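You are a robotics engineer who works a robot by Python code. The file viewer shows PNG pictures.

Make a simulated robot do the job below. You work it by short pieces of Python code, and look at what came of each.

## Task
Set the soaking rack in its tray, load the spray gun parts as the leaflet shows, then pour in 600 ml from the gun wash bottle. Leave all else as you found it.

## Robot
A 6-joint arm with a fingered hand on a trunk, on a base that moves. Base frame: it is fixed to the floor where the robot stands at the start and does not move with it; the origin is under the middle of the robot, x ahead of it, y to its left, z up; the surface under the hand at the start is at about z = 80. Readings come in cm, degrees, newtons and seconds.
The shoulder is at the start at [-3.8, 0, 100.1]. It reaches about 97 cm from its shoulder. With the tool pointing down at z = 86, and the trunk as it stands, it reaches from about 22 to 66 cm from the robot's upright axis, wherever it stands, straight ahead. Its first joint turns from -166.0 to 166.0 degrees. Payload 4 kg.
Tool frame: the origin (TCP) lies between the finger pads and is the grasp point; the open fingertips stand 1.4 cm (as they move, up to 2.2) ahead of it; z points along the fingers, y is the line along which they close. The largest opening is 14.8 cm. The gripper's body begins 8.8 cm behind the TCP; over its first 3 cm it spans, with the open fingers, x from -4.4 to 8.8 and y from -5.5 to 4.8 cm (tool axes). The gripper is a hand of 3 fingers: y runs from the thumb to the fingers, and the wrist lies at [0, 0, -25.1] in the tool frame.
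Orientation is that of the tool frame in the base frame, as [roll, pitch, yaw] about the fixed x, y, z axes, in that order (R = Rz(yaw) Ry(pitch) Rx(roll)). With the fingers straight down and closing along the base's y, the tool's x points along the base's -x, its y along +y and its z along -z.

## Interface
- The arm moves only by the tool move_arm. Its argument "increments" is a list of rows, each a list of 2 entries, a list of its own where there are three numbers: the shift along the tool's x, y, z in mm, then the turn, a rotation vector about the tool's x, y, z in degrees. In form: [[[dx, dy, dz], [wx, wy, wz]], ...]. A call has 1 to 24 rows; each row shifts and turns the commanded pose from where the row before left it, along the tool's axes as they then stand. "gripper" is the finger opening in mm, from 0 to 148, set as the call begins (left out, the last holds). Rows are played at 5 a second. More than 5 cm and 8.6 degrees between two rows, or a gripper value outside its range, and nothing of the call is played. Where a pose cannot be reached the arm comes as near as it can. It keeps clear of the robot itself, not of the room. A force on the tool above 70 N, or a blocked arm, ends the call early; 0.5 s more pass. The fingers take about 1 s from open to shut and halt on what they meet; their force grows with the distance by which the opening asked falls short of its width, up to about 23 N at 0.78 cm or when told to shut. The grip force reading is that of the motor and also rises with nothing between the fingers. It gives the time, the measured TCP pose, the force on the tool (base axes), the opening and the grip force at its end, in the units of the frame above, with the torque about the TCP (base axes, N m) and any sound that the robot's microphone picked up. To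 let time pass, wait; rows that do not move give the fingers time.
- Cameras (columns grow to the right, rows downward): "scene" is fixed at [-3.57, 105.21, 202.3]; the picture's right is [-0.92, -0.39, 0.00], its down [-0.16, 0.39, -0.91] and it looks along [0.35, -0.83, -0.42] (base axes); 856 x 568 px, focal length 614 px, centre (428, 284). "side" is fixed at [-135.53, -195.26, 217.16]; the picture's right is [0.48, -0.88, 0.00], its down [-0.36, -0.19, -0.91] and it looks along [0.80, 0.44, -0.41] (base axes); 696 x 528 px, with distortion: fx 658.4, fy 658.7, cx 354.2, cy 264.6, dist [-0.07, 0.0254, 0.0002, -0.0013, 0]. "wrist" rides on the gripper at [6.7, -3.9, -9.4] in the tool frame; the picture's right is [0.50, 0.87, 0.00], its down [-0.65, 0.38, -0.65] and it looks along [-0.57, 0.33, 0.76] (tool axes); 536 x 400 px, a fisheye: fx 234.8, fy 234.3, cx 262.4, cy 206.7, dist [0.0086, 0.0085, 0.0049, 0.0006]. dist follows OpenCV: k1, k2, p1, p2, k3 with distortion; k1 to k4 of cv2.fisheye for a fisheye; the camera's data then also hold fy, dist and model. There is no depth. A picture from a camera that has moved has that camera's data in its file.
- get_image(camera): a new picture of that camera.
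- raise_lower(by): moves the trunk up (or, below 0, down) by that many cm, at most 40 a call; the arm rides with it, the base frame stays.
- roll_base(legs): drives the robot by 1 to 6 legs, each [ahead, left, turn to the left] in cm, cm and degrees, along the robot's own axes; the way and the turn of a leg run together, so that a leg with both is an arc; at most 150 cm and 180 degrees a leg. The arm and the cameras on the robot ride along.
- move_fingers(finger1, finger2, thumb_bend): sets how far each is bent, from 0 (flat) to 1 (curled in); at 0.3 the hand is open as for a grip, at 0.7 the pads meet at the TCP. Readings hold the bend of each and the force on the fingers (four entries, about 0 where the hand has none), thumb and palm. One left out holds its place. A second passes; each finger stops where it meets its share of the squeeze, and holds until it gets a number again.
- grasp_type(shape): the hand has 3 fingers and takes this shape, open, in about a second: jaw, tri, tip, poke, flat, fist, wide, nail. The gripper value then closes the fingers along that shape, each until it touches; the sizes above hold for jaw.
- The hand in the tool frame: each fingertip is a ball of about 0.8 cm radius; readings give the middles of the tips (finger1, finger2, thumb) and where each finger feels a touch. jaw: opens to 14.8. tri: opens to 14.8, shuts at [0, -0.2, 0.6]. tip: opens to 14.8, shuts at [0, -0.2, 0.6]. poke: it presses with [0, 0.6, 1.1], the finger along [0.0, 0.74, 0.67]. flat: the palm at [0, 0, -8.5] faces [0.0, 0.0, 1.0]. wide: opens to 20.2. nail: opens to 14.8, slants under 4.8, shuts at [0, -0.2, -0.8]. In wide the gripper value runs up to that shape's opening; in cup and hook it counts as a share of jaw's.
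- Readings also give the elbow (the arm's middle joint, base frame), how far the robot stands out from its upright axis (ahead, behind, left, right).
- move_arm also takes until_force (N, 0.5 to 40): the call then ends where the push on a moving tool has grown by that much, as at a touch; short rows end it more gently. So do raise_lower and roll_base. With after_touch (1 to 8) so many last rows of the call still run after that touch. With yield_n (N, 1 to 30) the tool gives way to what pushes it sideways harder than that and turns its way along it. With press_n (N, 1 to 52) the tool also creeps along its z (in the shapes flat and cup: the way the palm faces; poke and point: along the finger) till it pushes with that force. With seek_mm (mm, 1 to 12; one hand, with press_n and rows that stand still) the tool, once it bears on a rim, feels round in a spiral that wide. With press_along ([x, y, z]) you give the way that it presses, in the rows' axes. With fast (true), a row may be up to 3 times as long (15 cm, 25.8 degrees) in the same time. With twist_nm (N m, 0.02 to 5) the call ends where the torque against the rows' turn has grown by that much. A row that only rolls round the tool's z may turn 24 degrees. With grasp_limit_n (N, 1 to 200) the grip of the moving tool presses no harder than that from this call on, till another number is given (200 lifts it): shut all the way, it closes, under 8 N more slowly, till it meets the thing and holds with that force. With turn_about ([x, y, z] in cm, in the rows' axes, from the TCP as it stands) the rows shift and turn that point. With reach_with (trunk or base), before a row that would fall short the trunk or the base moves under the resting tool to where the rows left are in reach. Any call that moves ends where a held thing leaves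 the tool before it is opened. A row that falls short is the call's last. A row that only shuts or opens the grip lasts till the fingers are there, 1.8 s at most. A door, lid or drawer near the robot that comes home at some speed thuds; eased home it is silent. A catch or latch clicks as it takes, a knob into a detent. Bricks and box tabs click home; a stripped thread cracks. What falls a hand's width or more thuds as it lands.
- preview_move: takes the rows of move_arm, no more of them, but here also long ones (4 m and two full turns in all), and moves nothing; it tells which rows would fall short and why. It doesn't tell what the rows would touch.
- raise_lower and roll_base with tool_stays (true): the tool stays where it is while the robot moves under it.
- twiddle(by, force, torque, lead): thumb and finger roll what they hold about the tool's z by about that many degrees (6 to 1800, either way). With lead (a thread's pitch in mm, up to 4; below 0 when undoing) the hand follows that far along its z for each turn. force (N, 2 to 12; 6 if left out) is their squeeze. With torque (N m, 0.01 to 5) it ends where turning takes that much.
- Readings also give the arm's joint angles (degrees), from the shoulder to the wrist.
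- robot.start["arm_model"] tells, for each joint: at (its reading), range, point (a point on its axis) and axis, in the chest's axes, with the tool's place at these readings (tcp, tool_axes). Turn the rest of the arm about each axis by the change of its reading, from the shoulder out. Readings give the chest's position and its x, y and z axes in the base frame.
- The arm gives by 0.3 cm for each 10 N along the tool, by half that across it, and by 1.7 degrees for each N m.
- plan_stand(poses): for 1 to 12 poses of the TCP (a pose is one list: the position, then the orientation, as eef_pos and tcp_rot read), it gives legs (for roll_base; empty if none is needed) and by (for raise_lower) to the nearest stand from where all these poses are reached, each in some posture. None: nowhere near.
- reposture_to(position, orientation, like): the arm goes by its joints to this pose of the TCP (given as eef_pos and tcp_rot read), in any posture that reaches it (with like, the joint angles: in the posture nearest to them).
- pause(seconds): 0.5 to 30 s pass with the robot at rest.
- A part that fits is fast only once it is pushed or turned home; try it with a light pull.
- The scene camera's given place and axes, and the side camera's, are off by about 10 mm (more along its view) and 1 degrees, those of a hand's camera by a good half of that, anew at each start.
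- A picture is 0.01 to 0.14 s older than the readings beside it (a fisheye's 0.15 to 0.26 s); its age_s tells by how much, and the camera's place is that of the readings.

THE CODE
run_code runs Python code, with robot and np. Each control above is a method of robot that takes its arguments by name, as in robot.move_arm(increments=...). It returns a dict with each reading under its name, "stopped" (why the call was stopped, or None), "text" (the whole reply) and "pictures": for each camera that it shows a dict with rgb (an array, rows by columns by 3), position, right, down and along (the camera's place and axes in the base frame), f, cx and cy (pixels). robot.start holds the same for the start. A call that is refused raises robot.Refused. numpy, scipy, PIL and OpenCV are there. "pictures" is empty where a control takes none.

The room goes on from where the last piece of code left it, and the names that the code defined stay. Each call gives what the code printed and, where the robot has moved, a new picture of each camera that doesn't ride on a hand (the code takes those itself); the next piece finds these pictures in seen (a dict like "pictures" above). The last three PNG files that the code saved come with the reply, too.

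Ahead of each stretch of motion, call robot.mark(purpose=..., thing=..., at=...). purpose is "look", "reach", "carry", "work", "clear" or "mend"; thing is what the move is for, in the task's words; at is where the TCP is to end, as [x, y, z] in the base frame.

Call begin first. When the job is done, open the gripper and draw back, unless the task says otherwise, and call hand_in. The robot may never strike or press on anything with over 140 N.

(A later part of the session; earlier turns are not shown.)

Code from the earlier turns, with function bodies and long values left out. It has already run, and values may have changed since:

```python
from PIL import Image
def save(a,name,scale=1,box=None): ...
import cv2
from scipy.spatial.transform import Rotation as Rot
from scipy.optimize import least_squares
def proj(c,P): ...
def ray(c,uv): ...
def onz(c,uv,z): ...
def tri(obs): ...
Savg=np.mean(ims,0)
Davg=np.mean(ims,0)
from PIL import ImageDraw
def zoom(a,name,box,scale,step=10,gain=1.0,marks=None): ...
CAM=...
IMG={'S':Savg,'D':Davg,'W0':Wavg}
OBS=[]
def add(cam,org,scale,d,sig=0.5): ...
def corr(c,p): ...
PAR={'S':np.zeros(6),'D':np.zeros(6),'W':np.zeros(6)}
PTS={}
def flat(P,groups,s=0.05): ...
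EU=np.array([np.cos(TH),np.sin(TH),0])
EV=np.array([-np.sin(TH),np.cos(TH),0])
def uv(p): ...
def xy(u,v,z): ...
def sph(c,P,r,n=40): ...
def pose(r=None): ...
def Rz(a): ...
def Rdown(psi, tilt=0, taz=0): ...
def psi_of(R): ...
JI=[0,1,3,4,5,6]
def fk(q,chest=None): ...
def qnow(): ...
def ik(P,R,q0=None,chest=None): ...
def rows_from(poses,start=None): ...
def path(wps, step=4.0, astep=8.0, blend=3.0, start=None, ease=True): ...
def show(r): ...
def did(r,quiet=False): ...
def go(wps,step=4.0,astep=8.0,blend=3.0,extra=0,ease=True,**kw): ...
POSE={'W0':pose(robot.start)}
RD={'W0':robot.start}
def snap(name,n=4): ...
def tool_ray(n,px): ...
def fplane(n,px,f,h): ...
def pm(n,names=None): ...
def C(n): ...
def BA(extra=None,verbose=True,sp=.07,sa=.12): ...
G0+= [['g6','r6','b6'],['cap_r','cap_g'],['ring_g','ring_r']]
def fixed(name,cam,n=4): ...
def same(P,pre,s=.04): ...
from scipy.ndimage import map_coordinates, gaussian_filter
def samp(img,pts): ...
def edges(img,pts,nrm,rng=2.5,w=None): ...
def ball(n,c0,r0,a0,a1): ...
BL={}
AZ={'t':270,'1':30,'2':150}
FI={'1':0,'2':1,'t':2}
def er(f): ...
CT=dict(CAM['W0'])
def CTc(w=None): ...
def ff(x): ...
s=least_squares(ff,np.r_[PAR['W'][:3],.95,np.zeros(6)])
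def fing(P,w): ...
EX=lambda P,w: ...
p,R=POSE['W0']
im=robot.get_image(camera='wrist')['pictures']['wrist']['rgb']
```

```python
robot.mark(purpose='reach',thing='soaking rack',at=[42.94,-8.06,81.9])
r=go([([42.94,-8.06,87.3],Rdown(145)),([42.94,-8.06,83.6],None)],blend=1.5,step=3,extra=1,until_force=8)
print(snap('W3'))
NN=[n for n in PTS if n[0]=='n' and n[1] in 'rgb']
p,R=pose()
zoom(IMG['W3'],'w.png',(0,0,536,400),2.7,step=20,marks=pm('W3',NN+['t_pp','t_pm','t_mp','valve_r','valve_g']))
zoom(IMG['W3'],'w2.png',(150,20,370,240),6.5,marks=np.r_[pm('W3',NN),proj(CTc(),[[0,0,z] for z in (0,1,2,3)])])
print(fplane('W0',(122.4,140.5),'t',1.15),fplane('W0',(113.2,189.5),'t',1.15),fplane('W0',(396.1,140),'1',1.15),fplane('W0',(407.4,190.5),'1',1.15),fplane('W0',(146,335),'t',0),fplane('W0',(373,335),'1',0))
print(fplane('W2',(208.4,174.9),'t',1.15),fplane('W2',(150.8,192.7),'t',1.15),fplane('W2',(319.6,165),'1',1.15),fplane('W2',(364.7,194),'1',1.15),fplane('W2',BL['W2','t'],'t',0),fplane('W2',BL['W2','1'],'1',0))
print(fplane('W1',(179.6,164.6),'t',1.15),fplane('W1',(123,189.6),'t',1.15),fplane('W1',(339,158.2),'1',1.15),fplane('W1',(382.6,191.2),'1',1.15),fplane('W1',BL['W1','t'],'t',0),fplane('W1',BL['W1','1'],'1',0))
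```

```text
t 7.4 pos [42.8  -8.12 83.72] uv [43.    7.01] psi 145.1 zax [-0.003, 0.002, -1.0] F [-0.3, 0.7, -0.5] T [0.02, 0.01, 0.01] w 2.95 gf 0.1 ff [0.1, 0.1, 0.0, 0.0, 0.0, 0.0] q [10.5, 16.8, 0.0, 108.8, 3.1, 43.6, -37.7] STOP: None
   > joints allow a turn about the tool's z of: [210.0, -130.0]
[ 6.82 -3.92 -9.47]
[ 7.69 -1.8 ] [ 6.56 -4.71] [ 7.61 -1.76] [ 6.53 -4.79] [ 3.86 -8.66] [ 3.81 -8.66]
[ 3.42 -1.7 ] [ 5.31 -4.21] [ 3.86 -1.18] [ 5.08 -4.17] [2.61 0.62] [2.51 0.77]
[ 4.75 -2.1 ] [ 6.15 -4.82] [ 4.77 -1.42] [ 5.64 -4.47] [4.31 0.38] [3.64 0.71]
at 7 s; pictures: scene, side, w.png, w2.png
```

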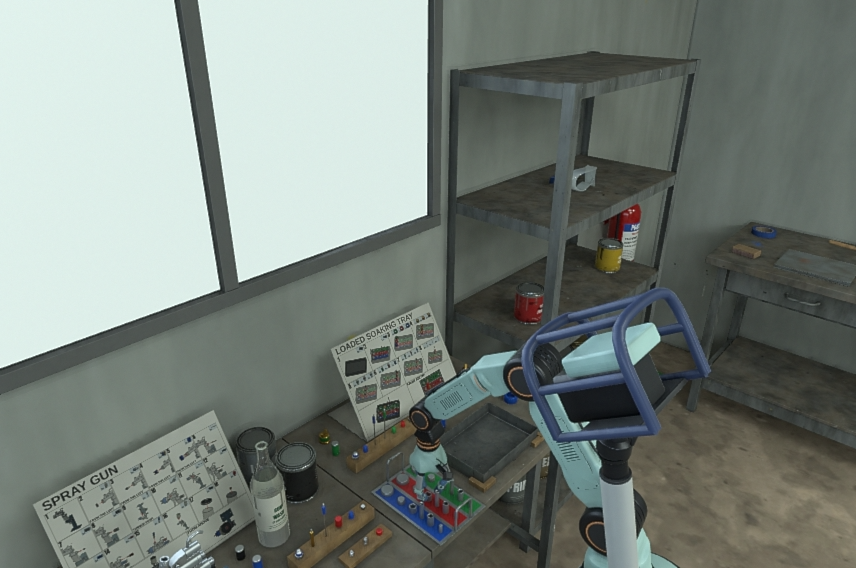

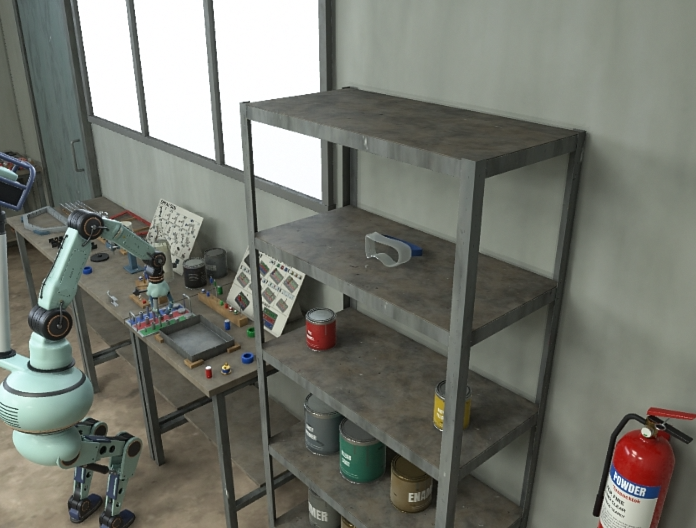

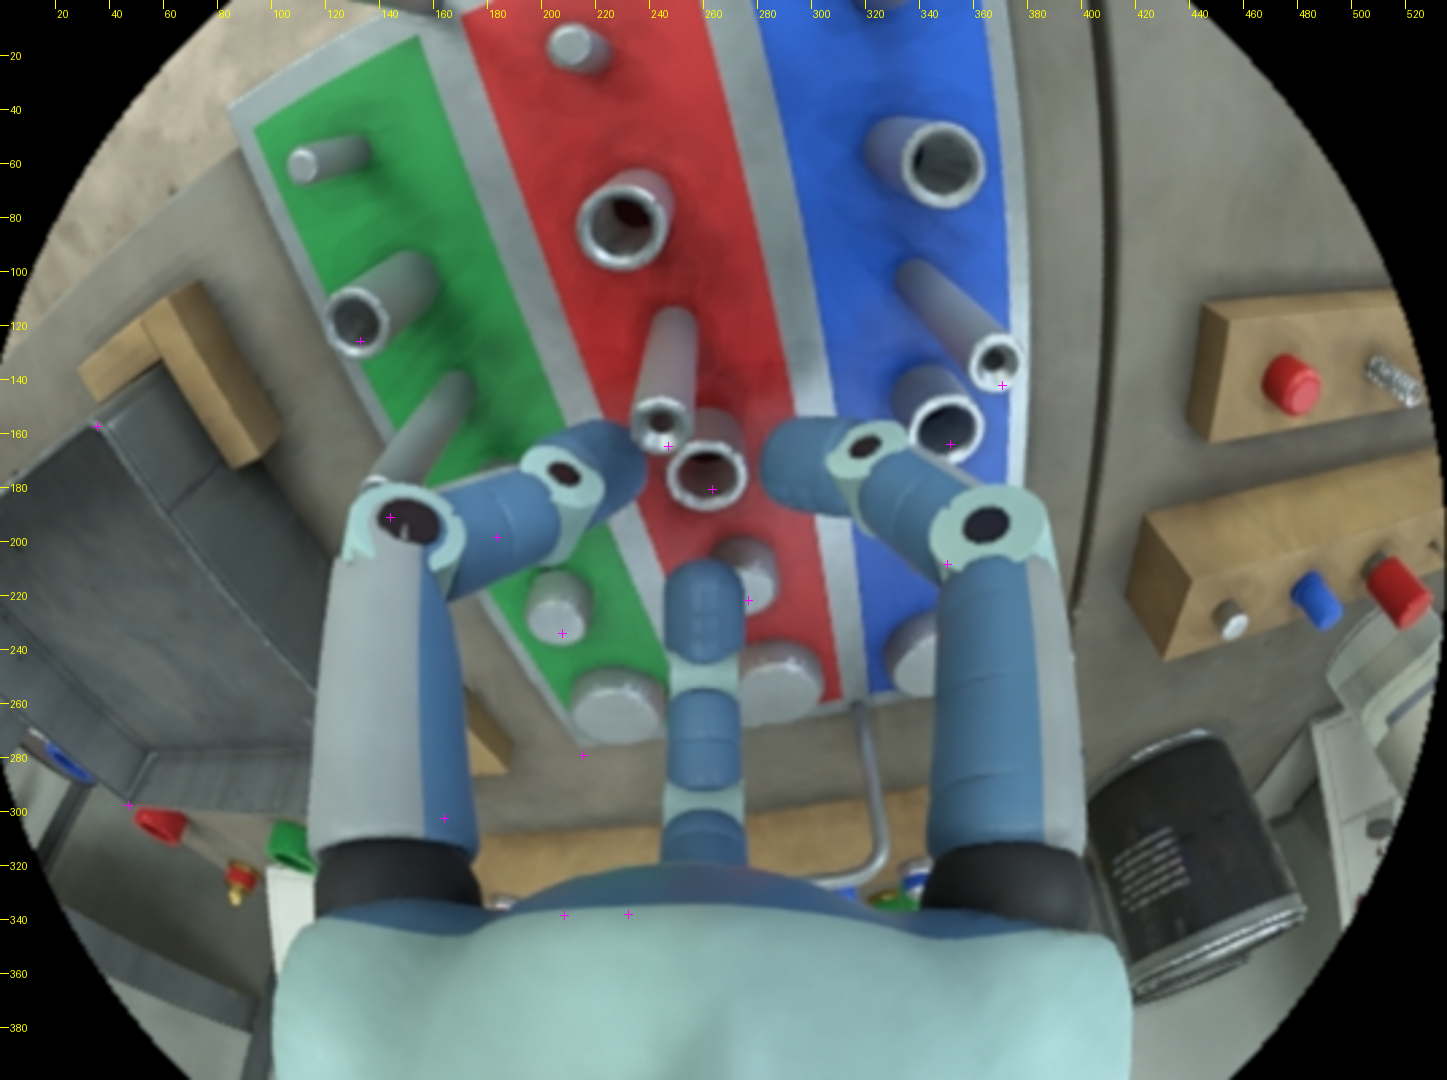

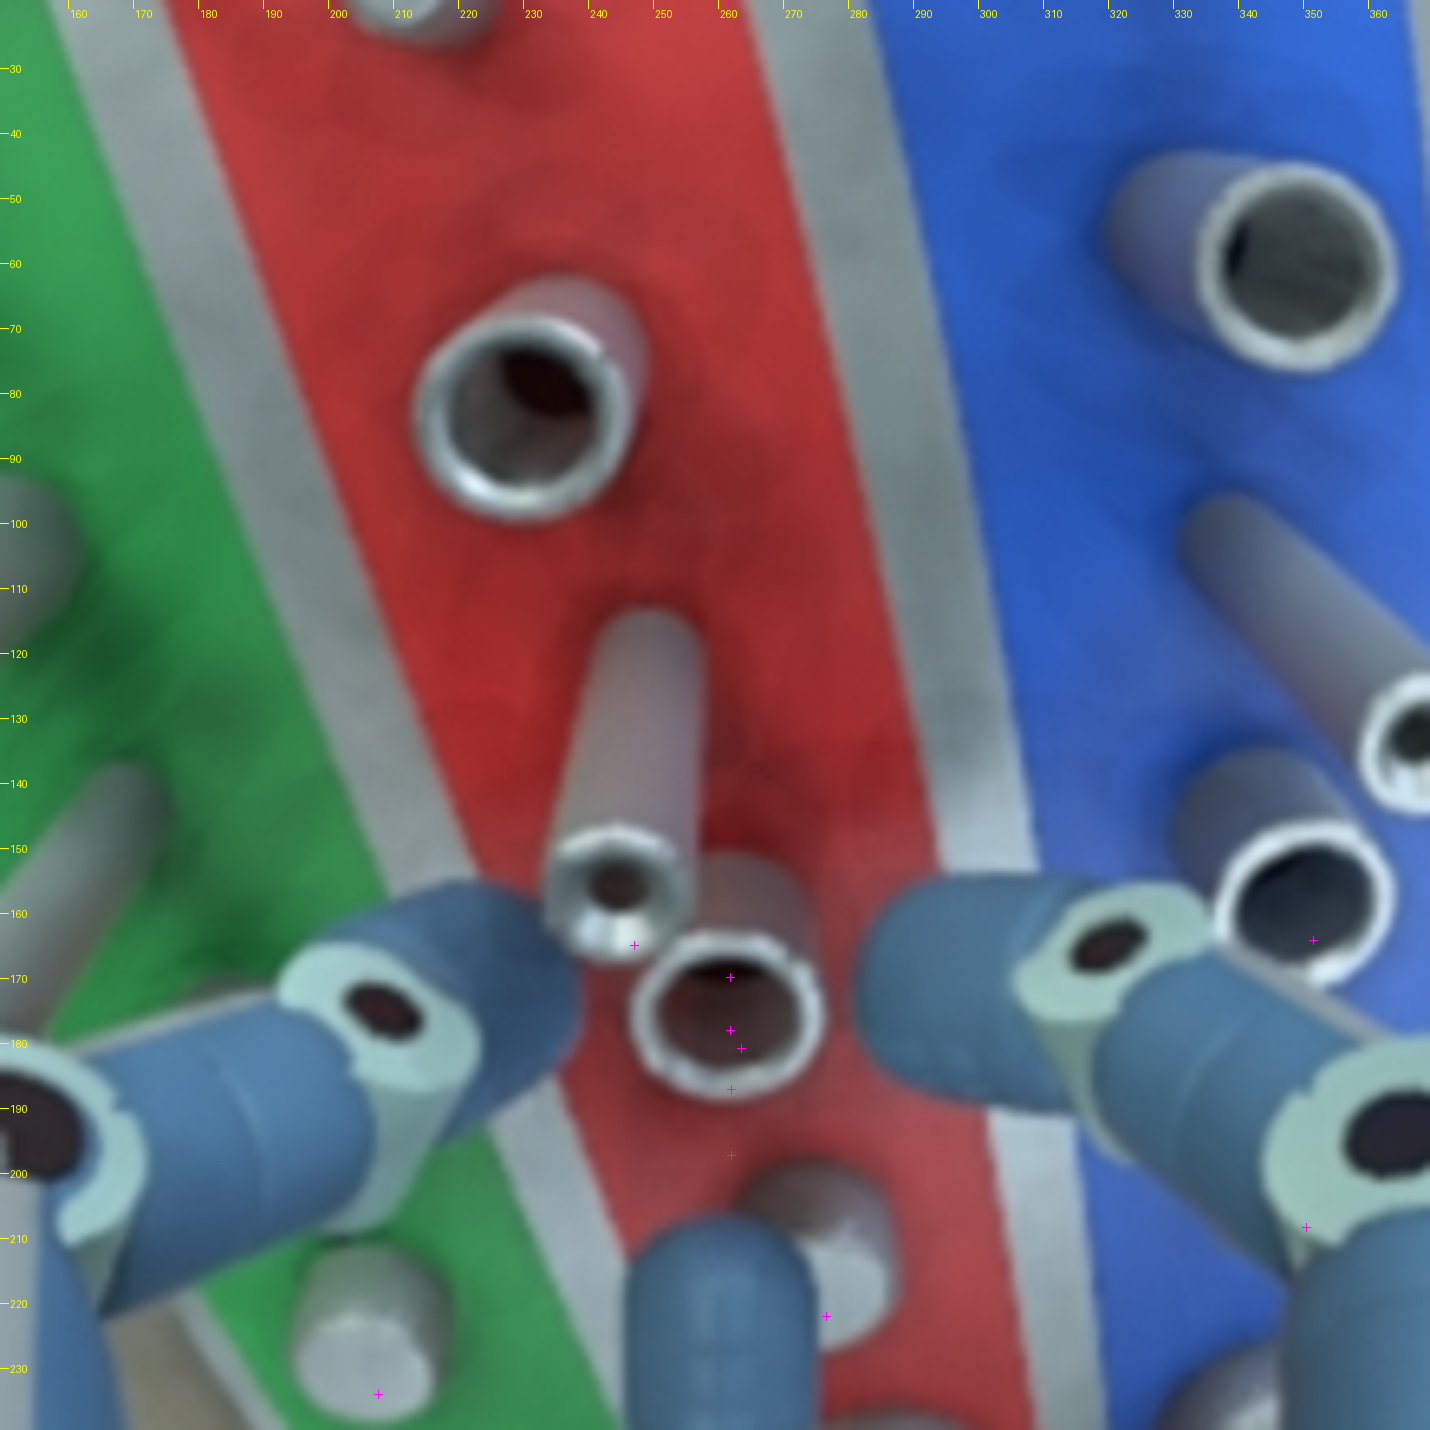

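```python
fixed('S3','scene');fixed('D3','side')
a=np.concatenate([IMG['S2'][490:555,380:490],IMG['S3'][490:555,380:490]],0)
zoom(a,'s.png',(0,0,110,130),10,gain=1.5)
sh=cv2.phaseCorrelate(IMG['S2'][505:550,395:460].mean(2),IMG['S3'][505:550,395:460].mean(2),cv2.createHanningWindow((65,45),cv2.CV_64F));print(sh)
add('W3',(150,20),6.5,dict(mr5=(521,417),mb5=(1297,268),mr4=(617,895),mr3=(725,1015),mb3=(1305,902),mg2=(364,1372)),.35)
add('W3',(0,0),2.7,dict(mg5=(358,322),mg6=(302,165),mr6=(571,45),mb4=(995,362),mrc_gn=(226,110),mrc_gf=(581,748),mg1=(615,715),t_mp=(100,425),t_pm=(130,801),cap_r=(240,878),o_red=(1297,388),o_sil=(1233,625),o_blue=(1317,600),o_red2=(1400,593)),.7)
for o in OBS:
    if o[0]=='W3':
        n=o[1]
        if n[0]=='m':
            P=onz(C('W3'),o[2],PTS[n[1:]][2]);print(n,P,(P-PTS['n'+n[1:]]) if 'n'+n[1:] in PTS else '',P-PTS[n[1:]])
        else: print(n,o[2]-proj(C('W3'),PTS[n])[0])
```

```text
((0.05472552001319997, 0.5583470305807268), 0.8998845906609383)
mr5 [36.69 -5.71 83.2 ]  [-5.72  3.03  0.  ]
mb5 [38.72 -0.37 83.19]  [-5.66  2.95  0.  ]
mr4 [39.54 -6.81 85.16] [-0.4   0.15  0.01] [-5.8  3.   0. ]
mr3 [42.51 -7.96 81.93] [-0.43  0.1   0.01] [-5.85  2.91  0.  ]
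mb3 [44.54 -2.53 81.94] [-0.46  0.1   0.  ] [-5.77  2.87  0.  ]
mg2 [ 44.53 -14.9   81.43] [-0.4   0.14 -0.  ] [-5.93  2.89  0.  ]
mg5 [ 34.69 -10.97  83.18] [-0.32  0.29  0.01] [-5.78  3.22  0.  ]
mg6 [31.41 -9.85 82.51]  [-5.78  3.14  0.  ]
mr6 [33.47 -4.49 82.51]  [-5.68  3.04  0.  ]
mb4 [41.54 -1.48 85.17] [-0.48  0.03  0.  ] [-5.77  2.85  0.  ]
mrc_gn [ 27.97 -11.58  80.28]  [-5.57  3.28  0.  ]
mrc_gf [ 51.39 -20.5   80.29] [-0.52  0.32 -0.  ] [-6.14  2.97  0.  ]
mg1 [ 49.32 -16.68  81.26]  [-6.22  2.97  0.  ]
t_mp [ 1.   -0.73]
t_pm [ 0.7  -1.84]
cap_r [-0.49 -0.1 ]
o_red [-0.72 -1.78]
o_sil [-1.62 -1.97]
o_blue [-1.11 -2.22]
o_red2 [ 0.06 -1.69]
at 7 s; pictures: s.png
```

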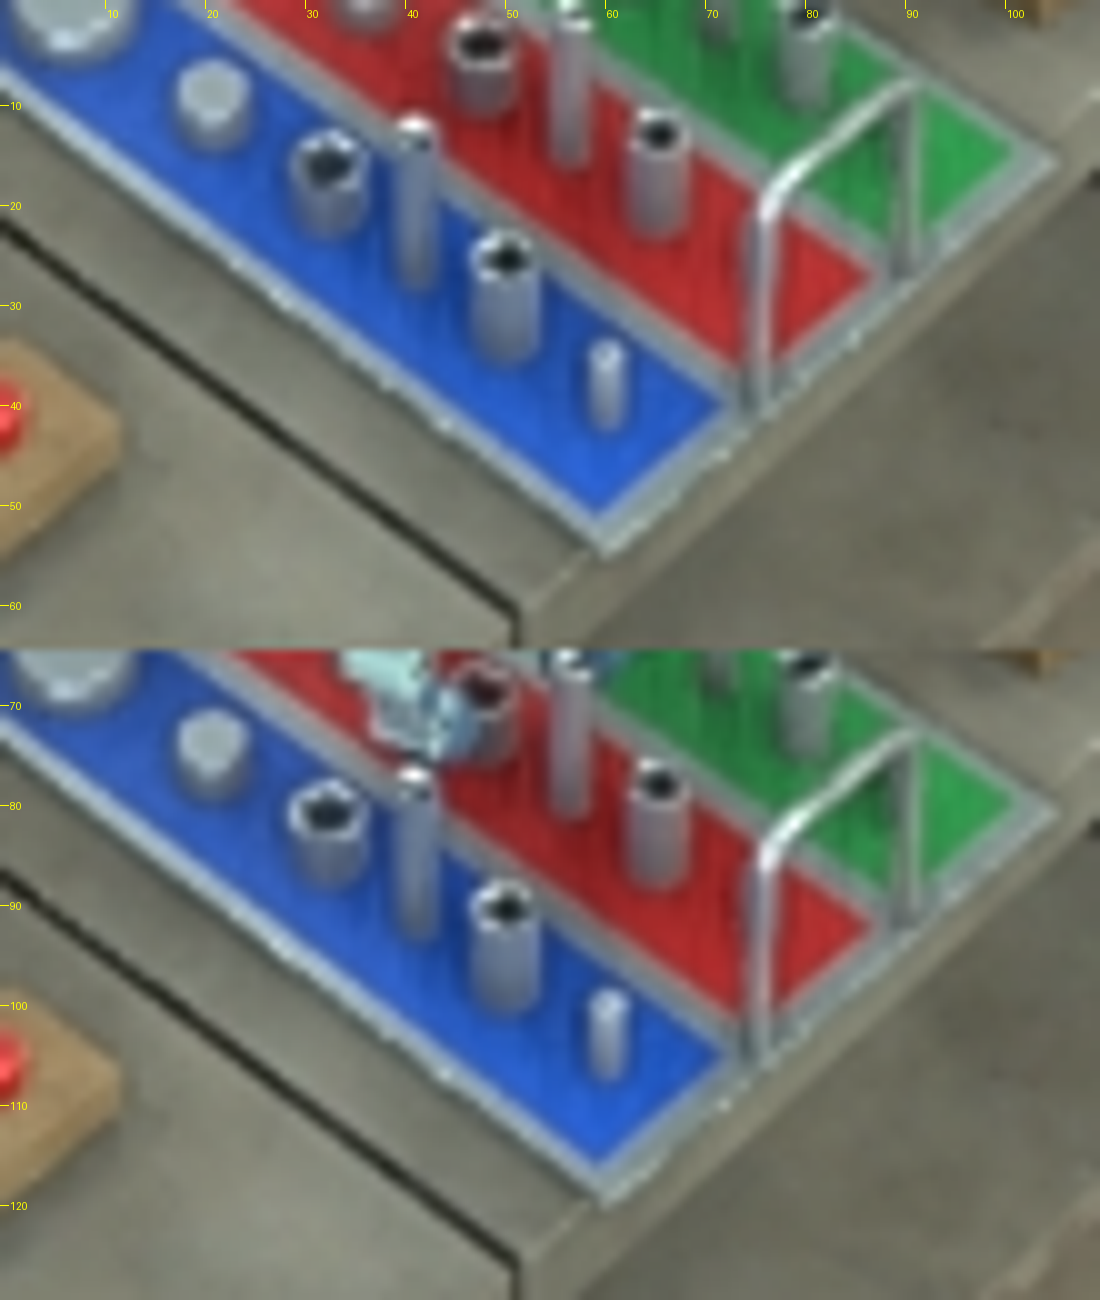

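```python
OBS[:]=[o for o in OBS if not(o[0]=='W2' and o[1][0]=='n' and o[1][1] in 'rgb')]
OBS[:]=[(o[0],'n'+o[1][1:],o[2],o[3]) if (o[0]=='W3' and o[1][0]=='m') else o for o in OBS]
add('S2',(380,490),10,dict(nr5=(660,131),nb5=(506,255),nb6=(607,352),nrc_gn=(1058,161),nrc_bn=(606,556)))
add('S2',(350,400),9,dict(ng1=(604,606)))
for n in list(PTS):
    if n[0]=='n' and n[1] in 'rgb': del PTS[n]
BA(EX,verbose=['r3','nr3','nr4','nr2','nb3','ng3','rc_gf','rc_bf','rc_bn','rc_gn','nrc_gf','nrc_gn','t_pp','t_pm','t_mm','t_mp'],sa=.25,sp=.08)
p,R=pose();print(CTc()['position'])
o,d=CTc()['position'],ray(CTc(),(261.2,175.7));zt=p[2]-PTS['nr3'][2];print('socket in tool',o+d*(zt-o[2])/d[2], R.T@(PTS['nr3']-p))
for n in ('W0','W1','W2','W3'):
    q=np.array(RD[n]['joint angles'])[JI];p,R,_=fk(q);print(p-POSE[n][0],R.T@(CAM[n]['position']-p),np.degrees(Rot.from_matrix(R.T@POSE[n][1]).as_rotvec()))
```

```text
{'S': array([-0.11, -0.49, -0.5 , -0.67,  0.47, -0.06]), 'D': array([ 0.39,  0.05,  0.29, -0.59,  0.57,  0.34]), 'W': array([-0.01,  0.34, -1.34, -0.03,  0.32, -0.08])} sdW [0.08 0.08 0.1  0.17 0.17 0.18]
D rms 0.37 None [('t_mp', [-0.1, -1.9])]
S rms 0.24 None []
S2 rms 0.23 None []
W0 rms 0.21 [ 0.01  0.01 -0.02 -0.07 -0.09  0.15] []
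W1 rms 0.21 [-0.11 -0.07  0.07  0.14  0.32 -0.51] []
W2 rms 0.29 [ 0.03 -0.   -0.01 -0.06  0.    0.11] []
W3 rms 0.34 [ 0.07  0.09 -0.06 -0.02 -0.07  0.07] []
rc_gf [ 57.55 -23.46  80.19] [62.11 -2.36] [0.14 0.1  0.13]
rc_bf [63.47 -6.97 80.19] [62.03 15.16] [0.17 0.12 0.13]
rc_bn [39.47  1.73 80.17] [36.5  15.12] [0.11 0.13 0.13]
rc_gn [ 33.52 -14.88  80.16] [36.59 -2.52] [0.1  0.09 0.13]
r3 [ 48.31 -10.88  81.92] [49.12  6.3 ] [0.11 0.09 0.13]
t_pp [ 48.35 -24.76  84.05] [53.9  -6.73] [0.13 0.11 0.12]
t_pm [ 39.23 -49.67  84.06] [ 53.86 -33.26] [0.12 0.13 0.12]
t_mm [ 21.64 -43.47  84.06] [ 35.2  -33.44] [0.17 0.21 0.12]
t_mp [ 30.92 -18.4   84.06] [35.35 -6.71] [0.1  0.1  0.11]
nb3 [44.74 -2.49 81.91] [42.9  12.97] [0.11 0.1  0.13]
nr3 [42.69 -7.96 81.91] [42.84  7.12] [0.1  0.1  0.13]
nr4 [39.72 -6.81 85.12] [39.65  7.18] [0.09 0.1  0.12]
nrc_gf [ 51.67 -20.73  80.19] [55.64 -1.8 ] [0.13 0.11 0.13]
nrc_gn [ 27.85 -11.66  80.15] [30.16 -1.43] [0.11 0.11 0.13]
[  7.29  -4.22 -10.61]
socket in tool [ 0.24 -0.14  1.81] [ 0.19 -0.03  1.81]
[ 0.    0.08 -0.13] [ 6.83 -3.9  -9.35] [0.01 0.01 0.14]
[ 0.19  0.13 -0.08] [ 6.77 -3.97 -9.51] [0.1  0.03 0.04]
[ 0.08  0.01 -0.05] [ 6.78 -3.92 -9.35] [-0.05  0.13 -0.02]
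[-0.01  0.06 -0.06] [ 6.77 -3.94 -9.52] [-0.08 -0.04  0.05]
at 7 s; pictures: none, as the robot has not moved
```

```python
Z3=[0,0,0];STILL=[[Z3,Z3]]
def mv(rows,**kw): return did(robot.move_arm(increments=rows,**kw))
r=mv([[[2.0,-0.8,8],Z3],[[0,0,7],Z3],[[0,0,3],Z3]],until_force=6)
if not r['stopped']:
    r=mv(STILL*3,gripper=0)
    print(r['fingertips'])
snap('W4');zoom(IMG['W4'],'w.png',(0,0,536,400),2.7,step=20)
```

```text
t 8.6 pos [42.66 -8.01 82.  ] uv [42.83  7.06] psi 145.1 zax [-0.001, 0.002, -1.0] F [-2.1, -0.1, 1.8] T [-0.03, -0.05, -0.03] w 2.96 gf 0.1 ff [0.1, 1.5, 0.1, 0.0, 1.0, 0.0] q [10.4, 18.4, 0.0, 109.7, 3.2, 40.9, -37.8] STOP: None
   > touch: [-, [-2.69, 2.12, 0.32], [-0.06, -2.5, 1.58]]
   > joints allow a turn about the tool's z of: [210.0, -130.0]
t 9.7 pos [42.77 -8.1  81.92] uv [42.96  7.02] psi 145.1 zax [-0.002, 0.001, -1.0] F [0.2, -0.9, 1.1] T [0.02, 0.0, 0.0] w 1.54 gf 20.1 ff [4.2, 4.2, 0.0, 0.0, 4.0, 0.1] q [10.4, 18.5, 0.0, 109.6, 3.2, 41.0, -37.9] STOP: None
   > mean force: [-0.7, -0.11, 2.82]
   > touch: [[0.97, 0.62, 0.64], [-0.57, 0.54, 0.62], [0.14, -0.93, 0.62]]
   > joints allow a turn about the tool's z of: [210.0, -130.0]
[[1.46, 0.84, 0.55], [-1.17, 0.65, 0.62], [-0.03, -1.47, 0.59]]
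at 10 s; pictures: scene, side, w.png
```

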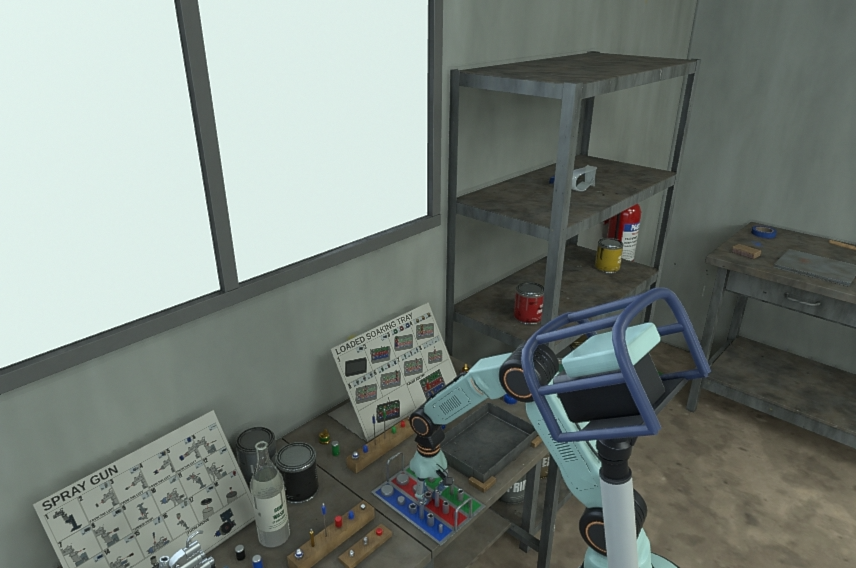

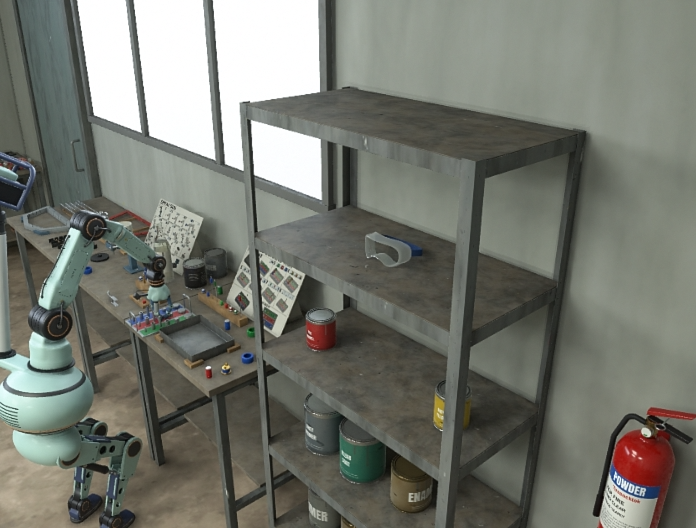

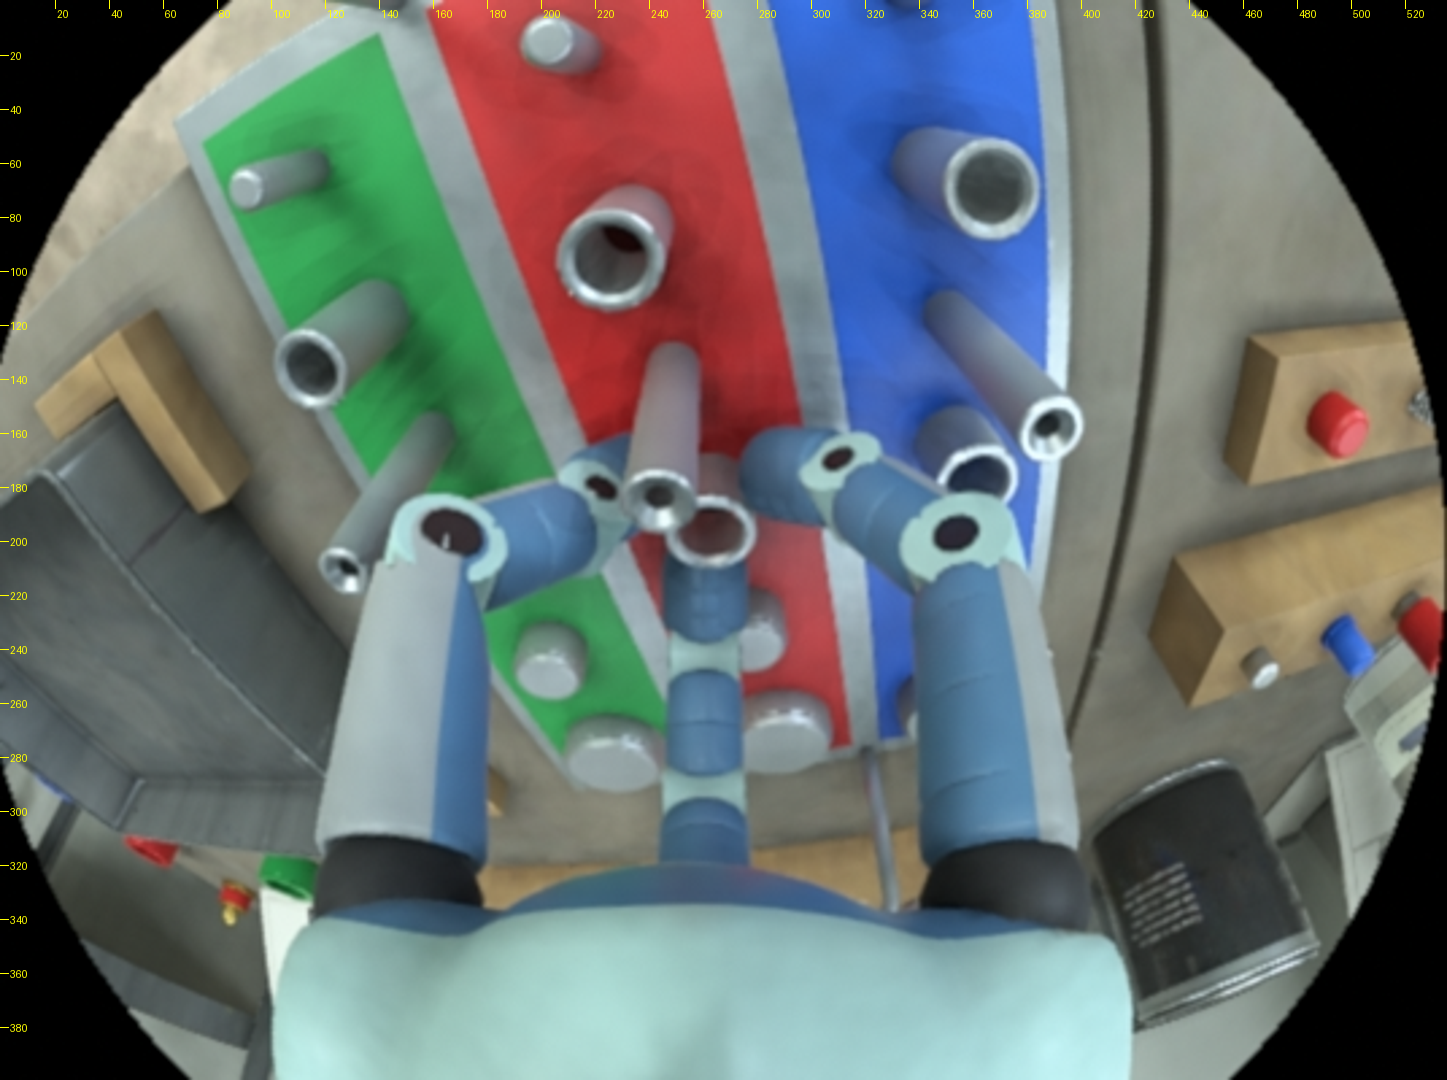

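```python
robot.mark(purpose='carry',thing='soaking rack',at=[35.0,-34.0,82.2])
r=mv([[[0,0,-4],Z3],[[0,0,-6],Z3],[[0,0,-6],Z3]]+STILL*3)
print(r['fingertips'])
snap('W5');zoom(IMG['W5'],'w.png',(0,0,536,400),2.7,step=20)
fixed('D3','side');zoom(IMG['D3'],'d.png',(110,270,250,370),10,gain=1.3)
```

```text
t 11.4 pos [42.85 -8.01 83.51] uv [43.01  7.13] psi 145.2 zax [0.003, -0.002, -1.0] F [0.3, 0.3, -7.0] T [0.04, 0.09, -0.01] w 1.36 gf 22.9 ff [22.3, 18.6, 0.0, 0.0, 20.6, 0.1] q [10.4, 16.8, 0.0, 109.2, 3.0, 42.8, -37.5] STOP: None
   > mean force: [-0.18, -0.03, -6.05]
   > touch: [[0.9, 0.73, 0.62], [-0.71, 0.42, 0.54], [0.23, -0.86, 0.6]]
   > joints allow a turn about the tool's z of: [210.0, -130.0]
[[1.28, 0.91, 0.56], [-1.05, 0.58, 0.43], [0.05, -1.14, 0.55]]
at 11 s; pictures: scene, side, w.png, d.png
```

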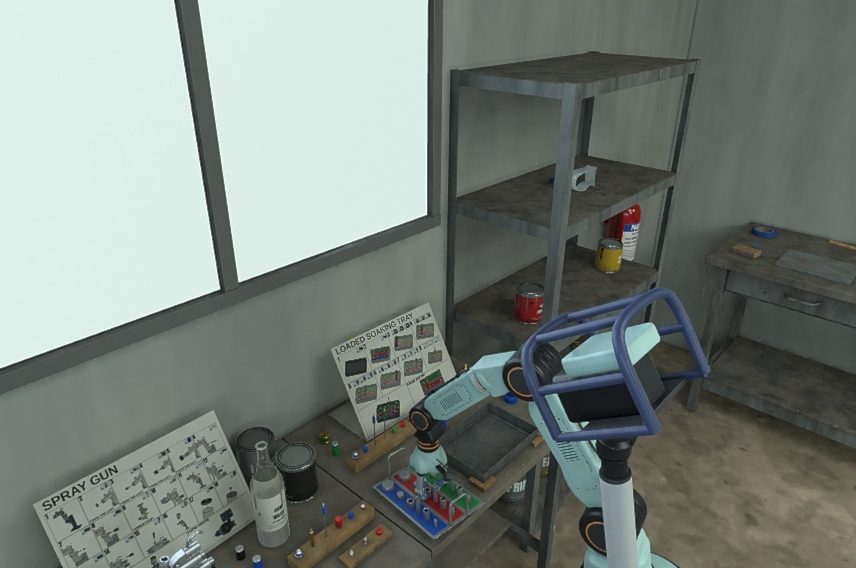

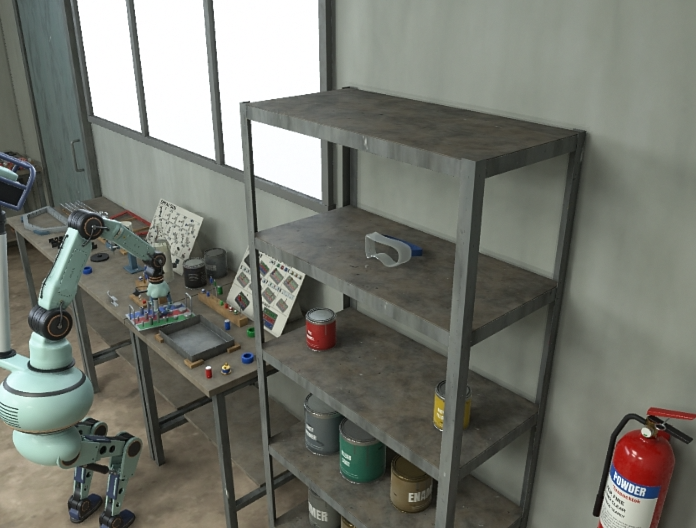

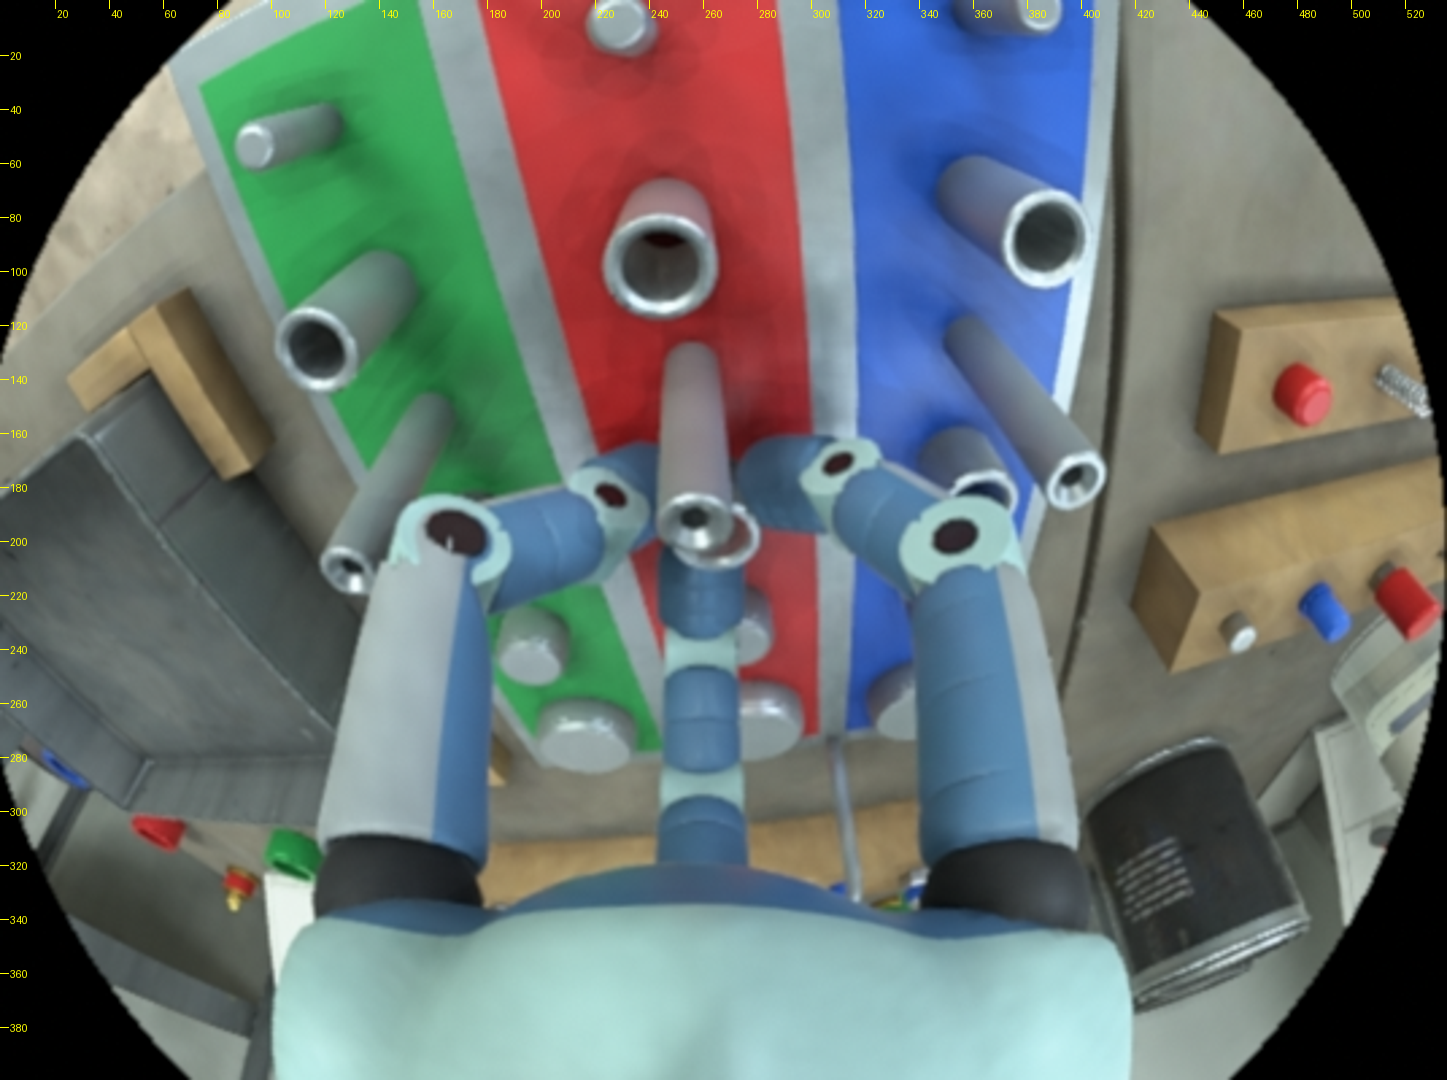

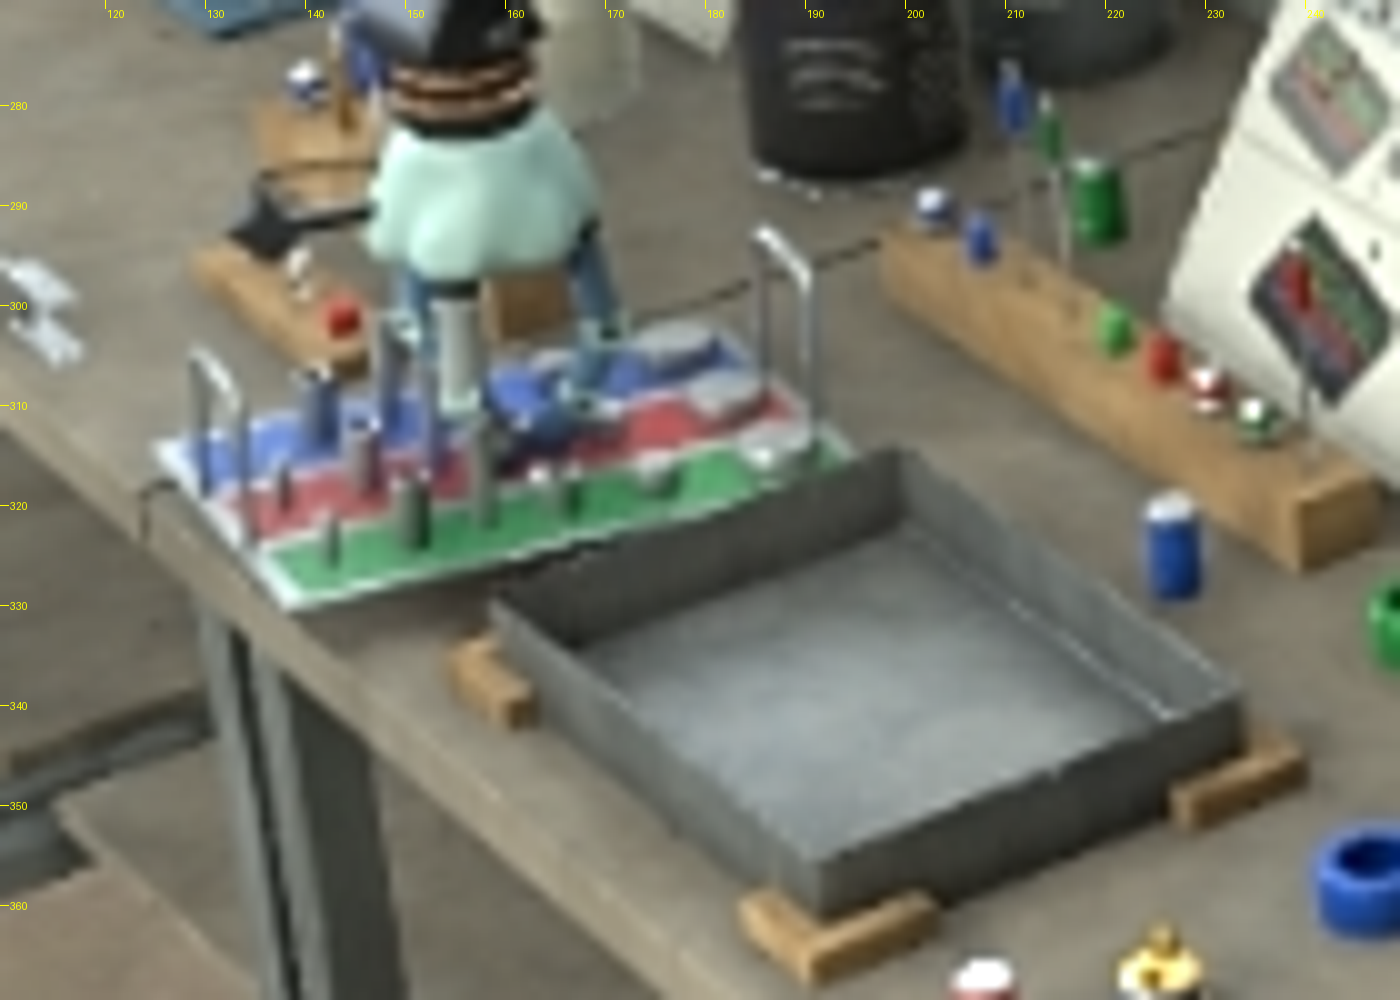

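```python
# rack model: a toward the ring bosses, b toward blue, z above the plate's top
cs=np.array([PTS[n] for n in ['rc_gf','rc_bf','rc_bn','rc_gn']]);rc=cs.mean(0)
dA=sum(PTS[c+'1']-PTS[c+'6'] for c in 'grb');dB=sum(PTS['b'+k]-PTS['g'+k] for k in '123456')
ang=(np.degrees(np.arctan2(dA[1],dA[0]))+np.degrees(np.arctan2(dB[1],dB[0]))-90)/2;print(ang)
for k in '123456': print(k,[ (Rz(ang).T@(PTS[c+k]-rc)).round(2).tolist() for c in 'grb'])
print([(Rz(ang).T@(c-rc)).round(2).tolist() for c in cs],[(Rz(ang).T@(PTS[c]-rc)).round(2).tolist() for c in('hf1','hf2')])
COLA={k:np.mean([(Rz(ang).T@(PTS[c+k]-rc))[0] for c in 'grb']) for k in '123456'}
COLZ={k:np.mean([(PTS[c+k]-rc)[2] for c in 'grb']) for k in '123456'}
RM={c+k:np.array([COLA[k],b,COLZ[k]]) for k in '123456' for c,b in zip('grb',(-5.8,0,5.8))}
RM.update(rc_gf=np.array([12.76,-8.8,0]),rc_bf=np.array([12.76,8.8,0]),rc_bn=np.array([-12.76,8.8,0]),rc_gn=np.array([-12.76,-8.8,0]))
def pnp(cam,obs,t0,R0,model=RM):
    M=np.array([model[n] for n in obs]);U=np.array(list(obs.values()))
    def f(x): return (proj(cam,t0+x[:3]+M@(Rot.from_rotvec(x[3:]).as_matrix()@R0).T)-U).ravel()
    s=least_squares(f,np.zeros(6),loss='soft_l1');print('pnp rms',np.sqrt((s.fun**2).mean()).round(2),np.abs(s.fun).max().round(2))
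    return t0+s.x[:3],Rot.from_rotvec(s.x[3:]).as_matrix()@R0
def px(org,sc,d): return {n:np.array([org[0]+X/sc-.5,org[1]+Y/sc-.5]) for n,(X,Y) in d.items()}
def rep(t,R): print('rack at',t,uv(t)[:2],'yaw %.2f'%np.degrees(np.arctan2(R[1,0],R[0,0])),'slope a %.2f b %.2f'%(np.degrees(R[2,0]),np.degrees(R[2,1])))
o4=px((0,0),2.7,dict(g6=(245,190),r6=(546,42),g5=(309,370),r5=(611,260),b5=(993,188),g4=(343,570),r4=(659,500),b4=(1052,428),g2=(550,669),g1=(612,760),rc_gn=(173,124)))
t,R_=pnp(C('W4'),o4,PTS['nr3']-[0,0,1.7],Rz(-20));rep(t,R_)
o5=px((0,0),2.7,dict(g6=(254,146),r6=(618,24),g5=(316,348),r5=(660,267),b5=(1045,238),g4=(349,570),r4=(693,521),b4=(1075,479),g2=(531,655),g1=(587,741)))
t,R_=pnp(C('W5'),o5,t+[0,0,1.5],Rz(-20));rep(t,R_)
p,R=pose();HT,HR=R.T@(t-p),R.T@R_;print('in hand',HT)
print('corners z',[(t+R_@RM[n]).round(2).tolist() for n in ['rc_gf','rc_bf','rc_bn','rc_gn']])
def ortho(n,u0,u1,v0,v1,z,s=30,img=None):
    vs=np.arange(v1,v0,-1/s);us=np.arange(u1,u0,-1/s);V,U=np.meshgrid(vs,us)
    P=U[...,None]*EU+V[...,None]*EV+np.array([0,0,z]);q=proj(C(n),P.reshape(-1,3)).reshape(*U.shape,2).astype(np.float32)
    o=cv2.remap((IMG[n] if img is None else img).astype(np.float32),q[...,0],q[...,1],cv2.INTER_CUBIC)
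    return np.clip(o,0,255)
def oshow(n,name,u0,u1,v0,v1,z,s=30,gain=1.2,marks=()):
    im=Image.fromarray(np.clip(ortho(n,u0,u1,v0,v1,z,s)*gain,0,255).astype(np.uint8));d=ImageDraw.Draw(im)
    for u in range(int(np.ceil(u0)),int(u1)+1): Y=(u1-u)*s;d.line([(0,Y),(8,Y)],fill='yellow');d.text((10,Y-5),str(u),fill='yellow')
    for v in range(int(np.ceil(v0)),int(v1)+1): X=(v1-v)*s;d.line([(X,0),(X,8)],fill='yellow');d.text((X-8,10),str(v),fill='yellow')
    for u,v in marks: X=(v1-v)*s;Y=(u1-u)*s;d.line([(X-4,Y),(X+4,Y)],fill='magenta');d.line([(X,Y-4),(X,Y+4)],fill='magenta')
    im.save(name)
mk=[uv(PTS[n])[:2] for n in ['t_pp','t_pm','t_mm','t_mp']]
oshow('W0','o0.png',32,57,-37,-3,84.06,40,1.5,mk);oshow('W1','o1.png',32,57,-37,-3,84.06,40,1.5,mk);oshow('S','o2.png',32,57,-37,-3,84.06,40,2,mk)
```

```text
-19.741204291584914
1 [[9.57, -5.85, 1.0], [9.48, -0.05, 1.0], [9.45, 5.72, 0.99]]
2 [[4.13, -5.83, 1.25], [4.12, -0.03, 1.23], [4.11, 5.75, 1.23]]
3 [[-0.18, -5.84, 1.75], [-0.19, -0.05, 1.74], [-0.22, 5.77, 1.74]]
4 [[-3.35, -5.82, 4.95], [-3.38, -0.04, 4.94], [-3.39, 5.76, 4.95]]
5 [[-6.47, -5.81, 2.94], [-6.49, -0.04, 2.96], [-6.48, 5.75, 2.96]]
6 [[-9.96, -5.81, 2.26], [-9.97, 0.01, 2.26], [-9.97, 5.82, 2.27]]
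[[12.76, -8.77, 0.01], [12.76, 8.75, 0.01], [-12.77, 8.83, -0.01], [-12.76, -8.81, -0.02]] [[12.41, 2.65, 6.83], [12.28, -2.68, 7.15]]
pnp rms 0.78 1.7
rack at [42.91 -8.04 80.17] [43.08  7.12] yaw -20.59 slope a -0.40 b 0.36
pnp rms 0.49 0.91
rack at [42.98 -7.89 81.78] [43.09  7.29] yaw -26.62 slope a -4.18 b -0.92
in hand [0.06 0.17 1.73]
corners z [[50.42, -21.46, 80.99], [58.29, -5.72, 80.71], [35.54, 5.68, 82.57], [27.67, -10.06, 82.85]]
at 11 s; pictures: o0.png, o1.png, o2.png
```

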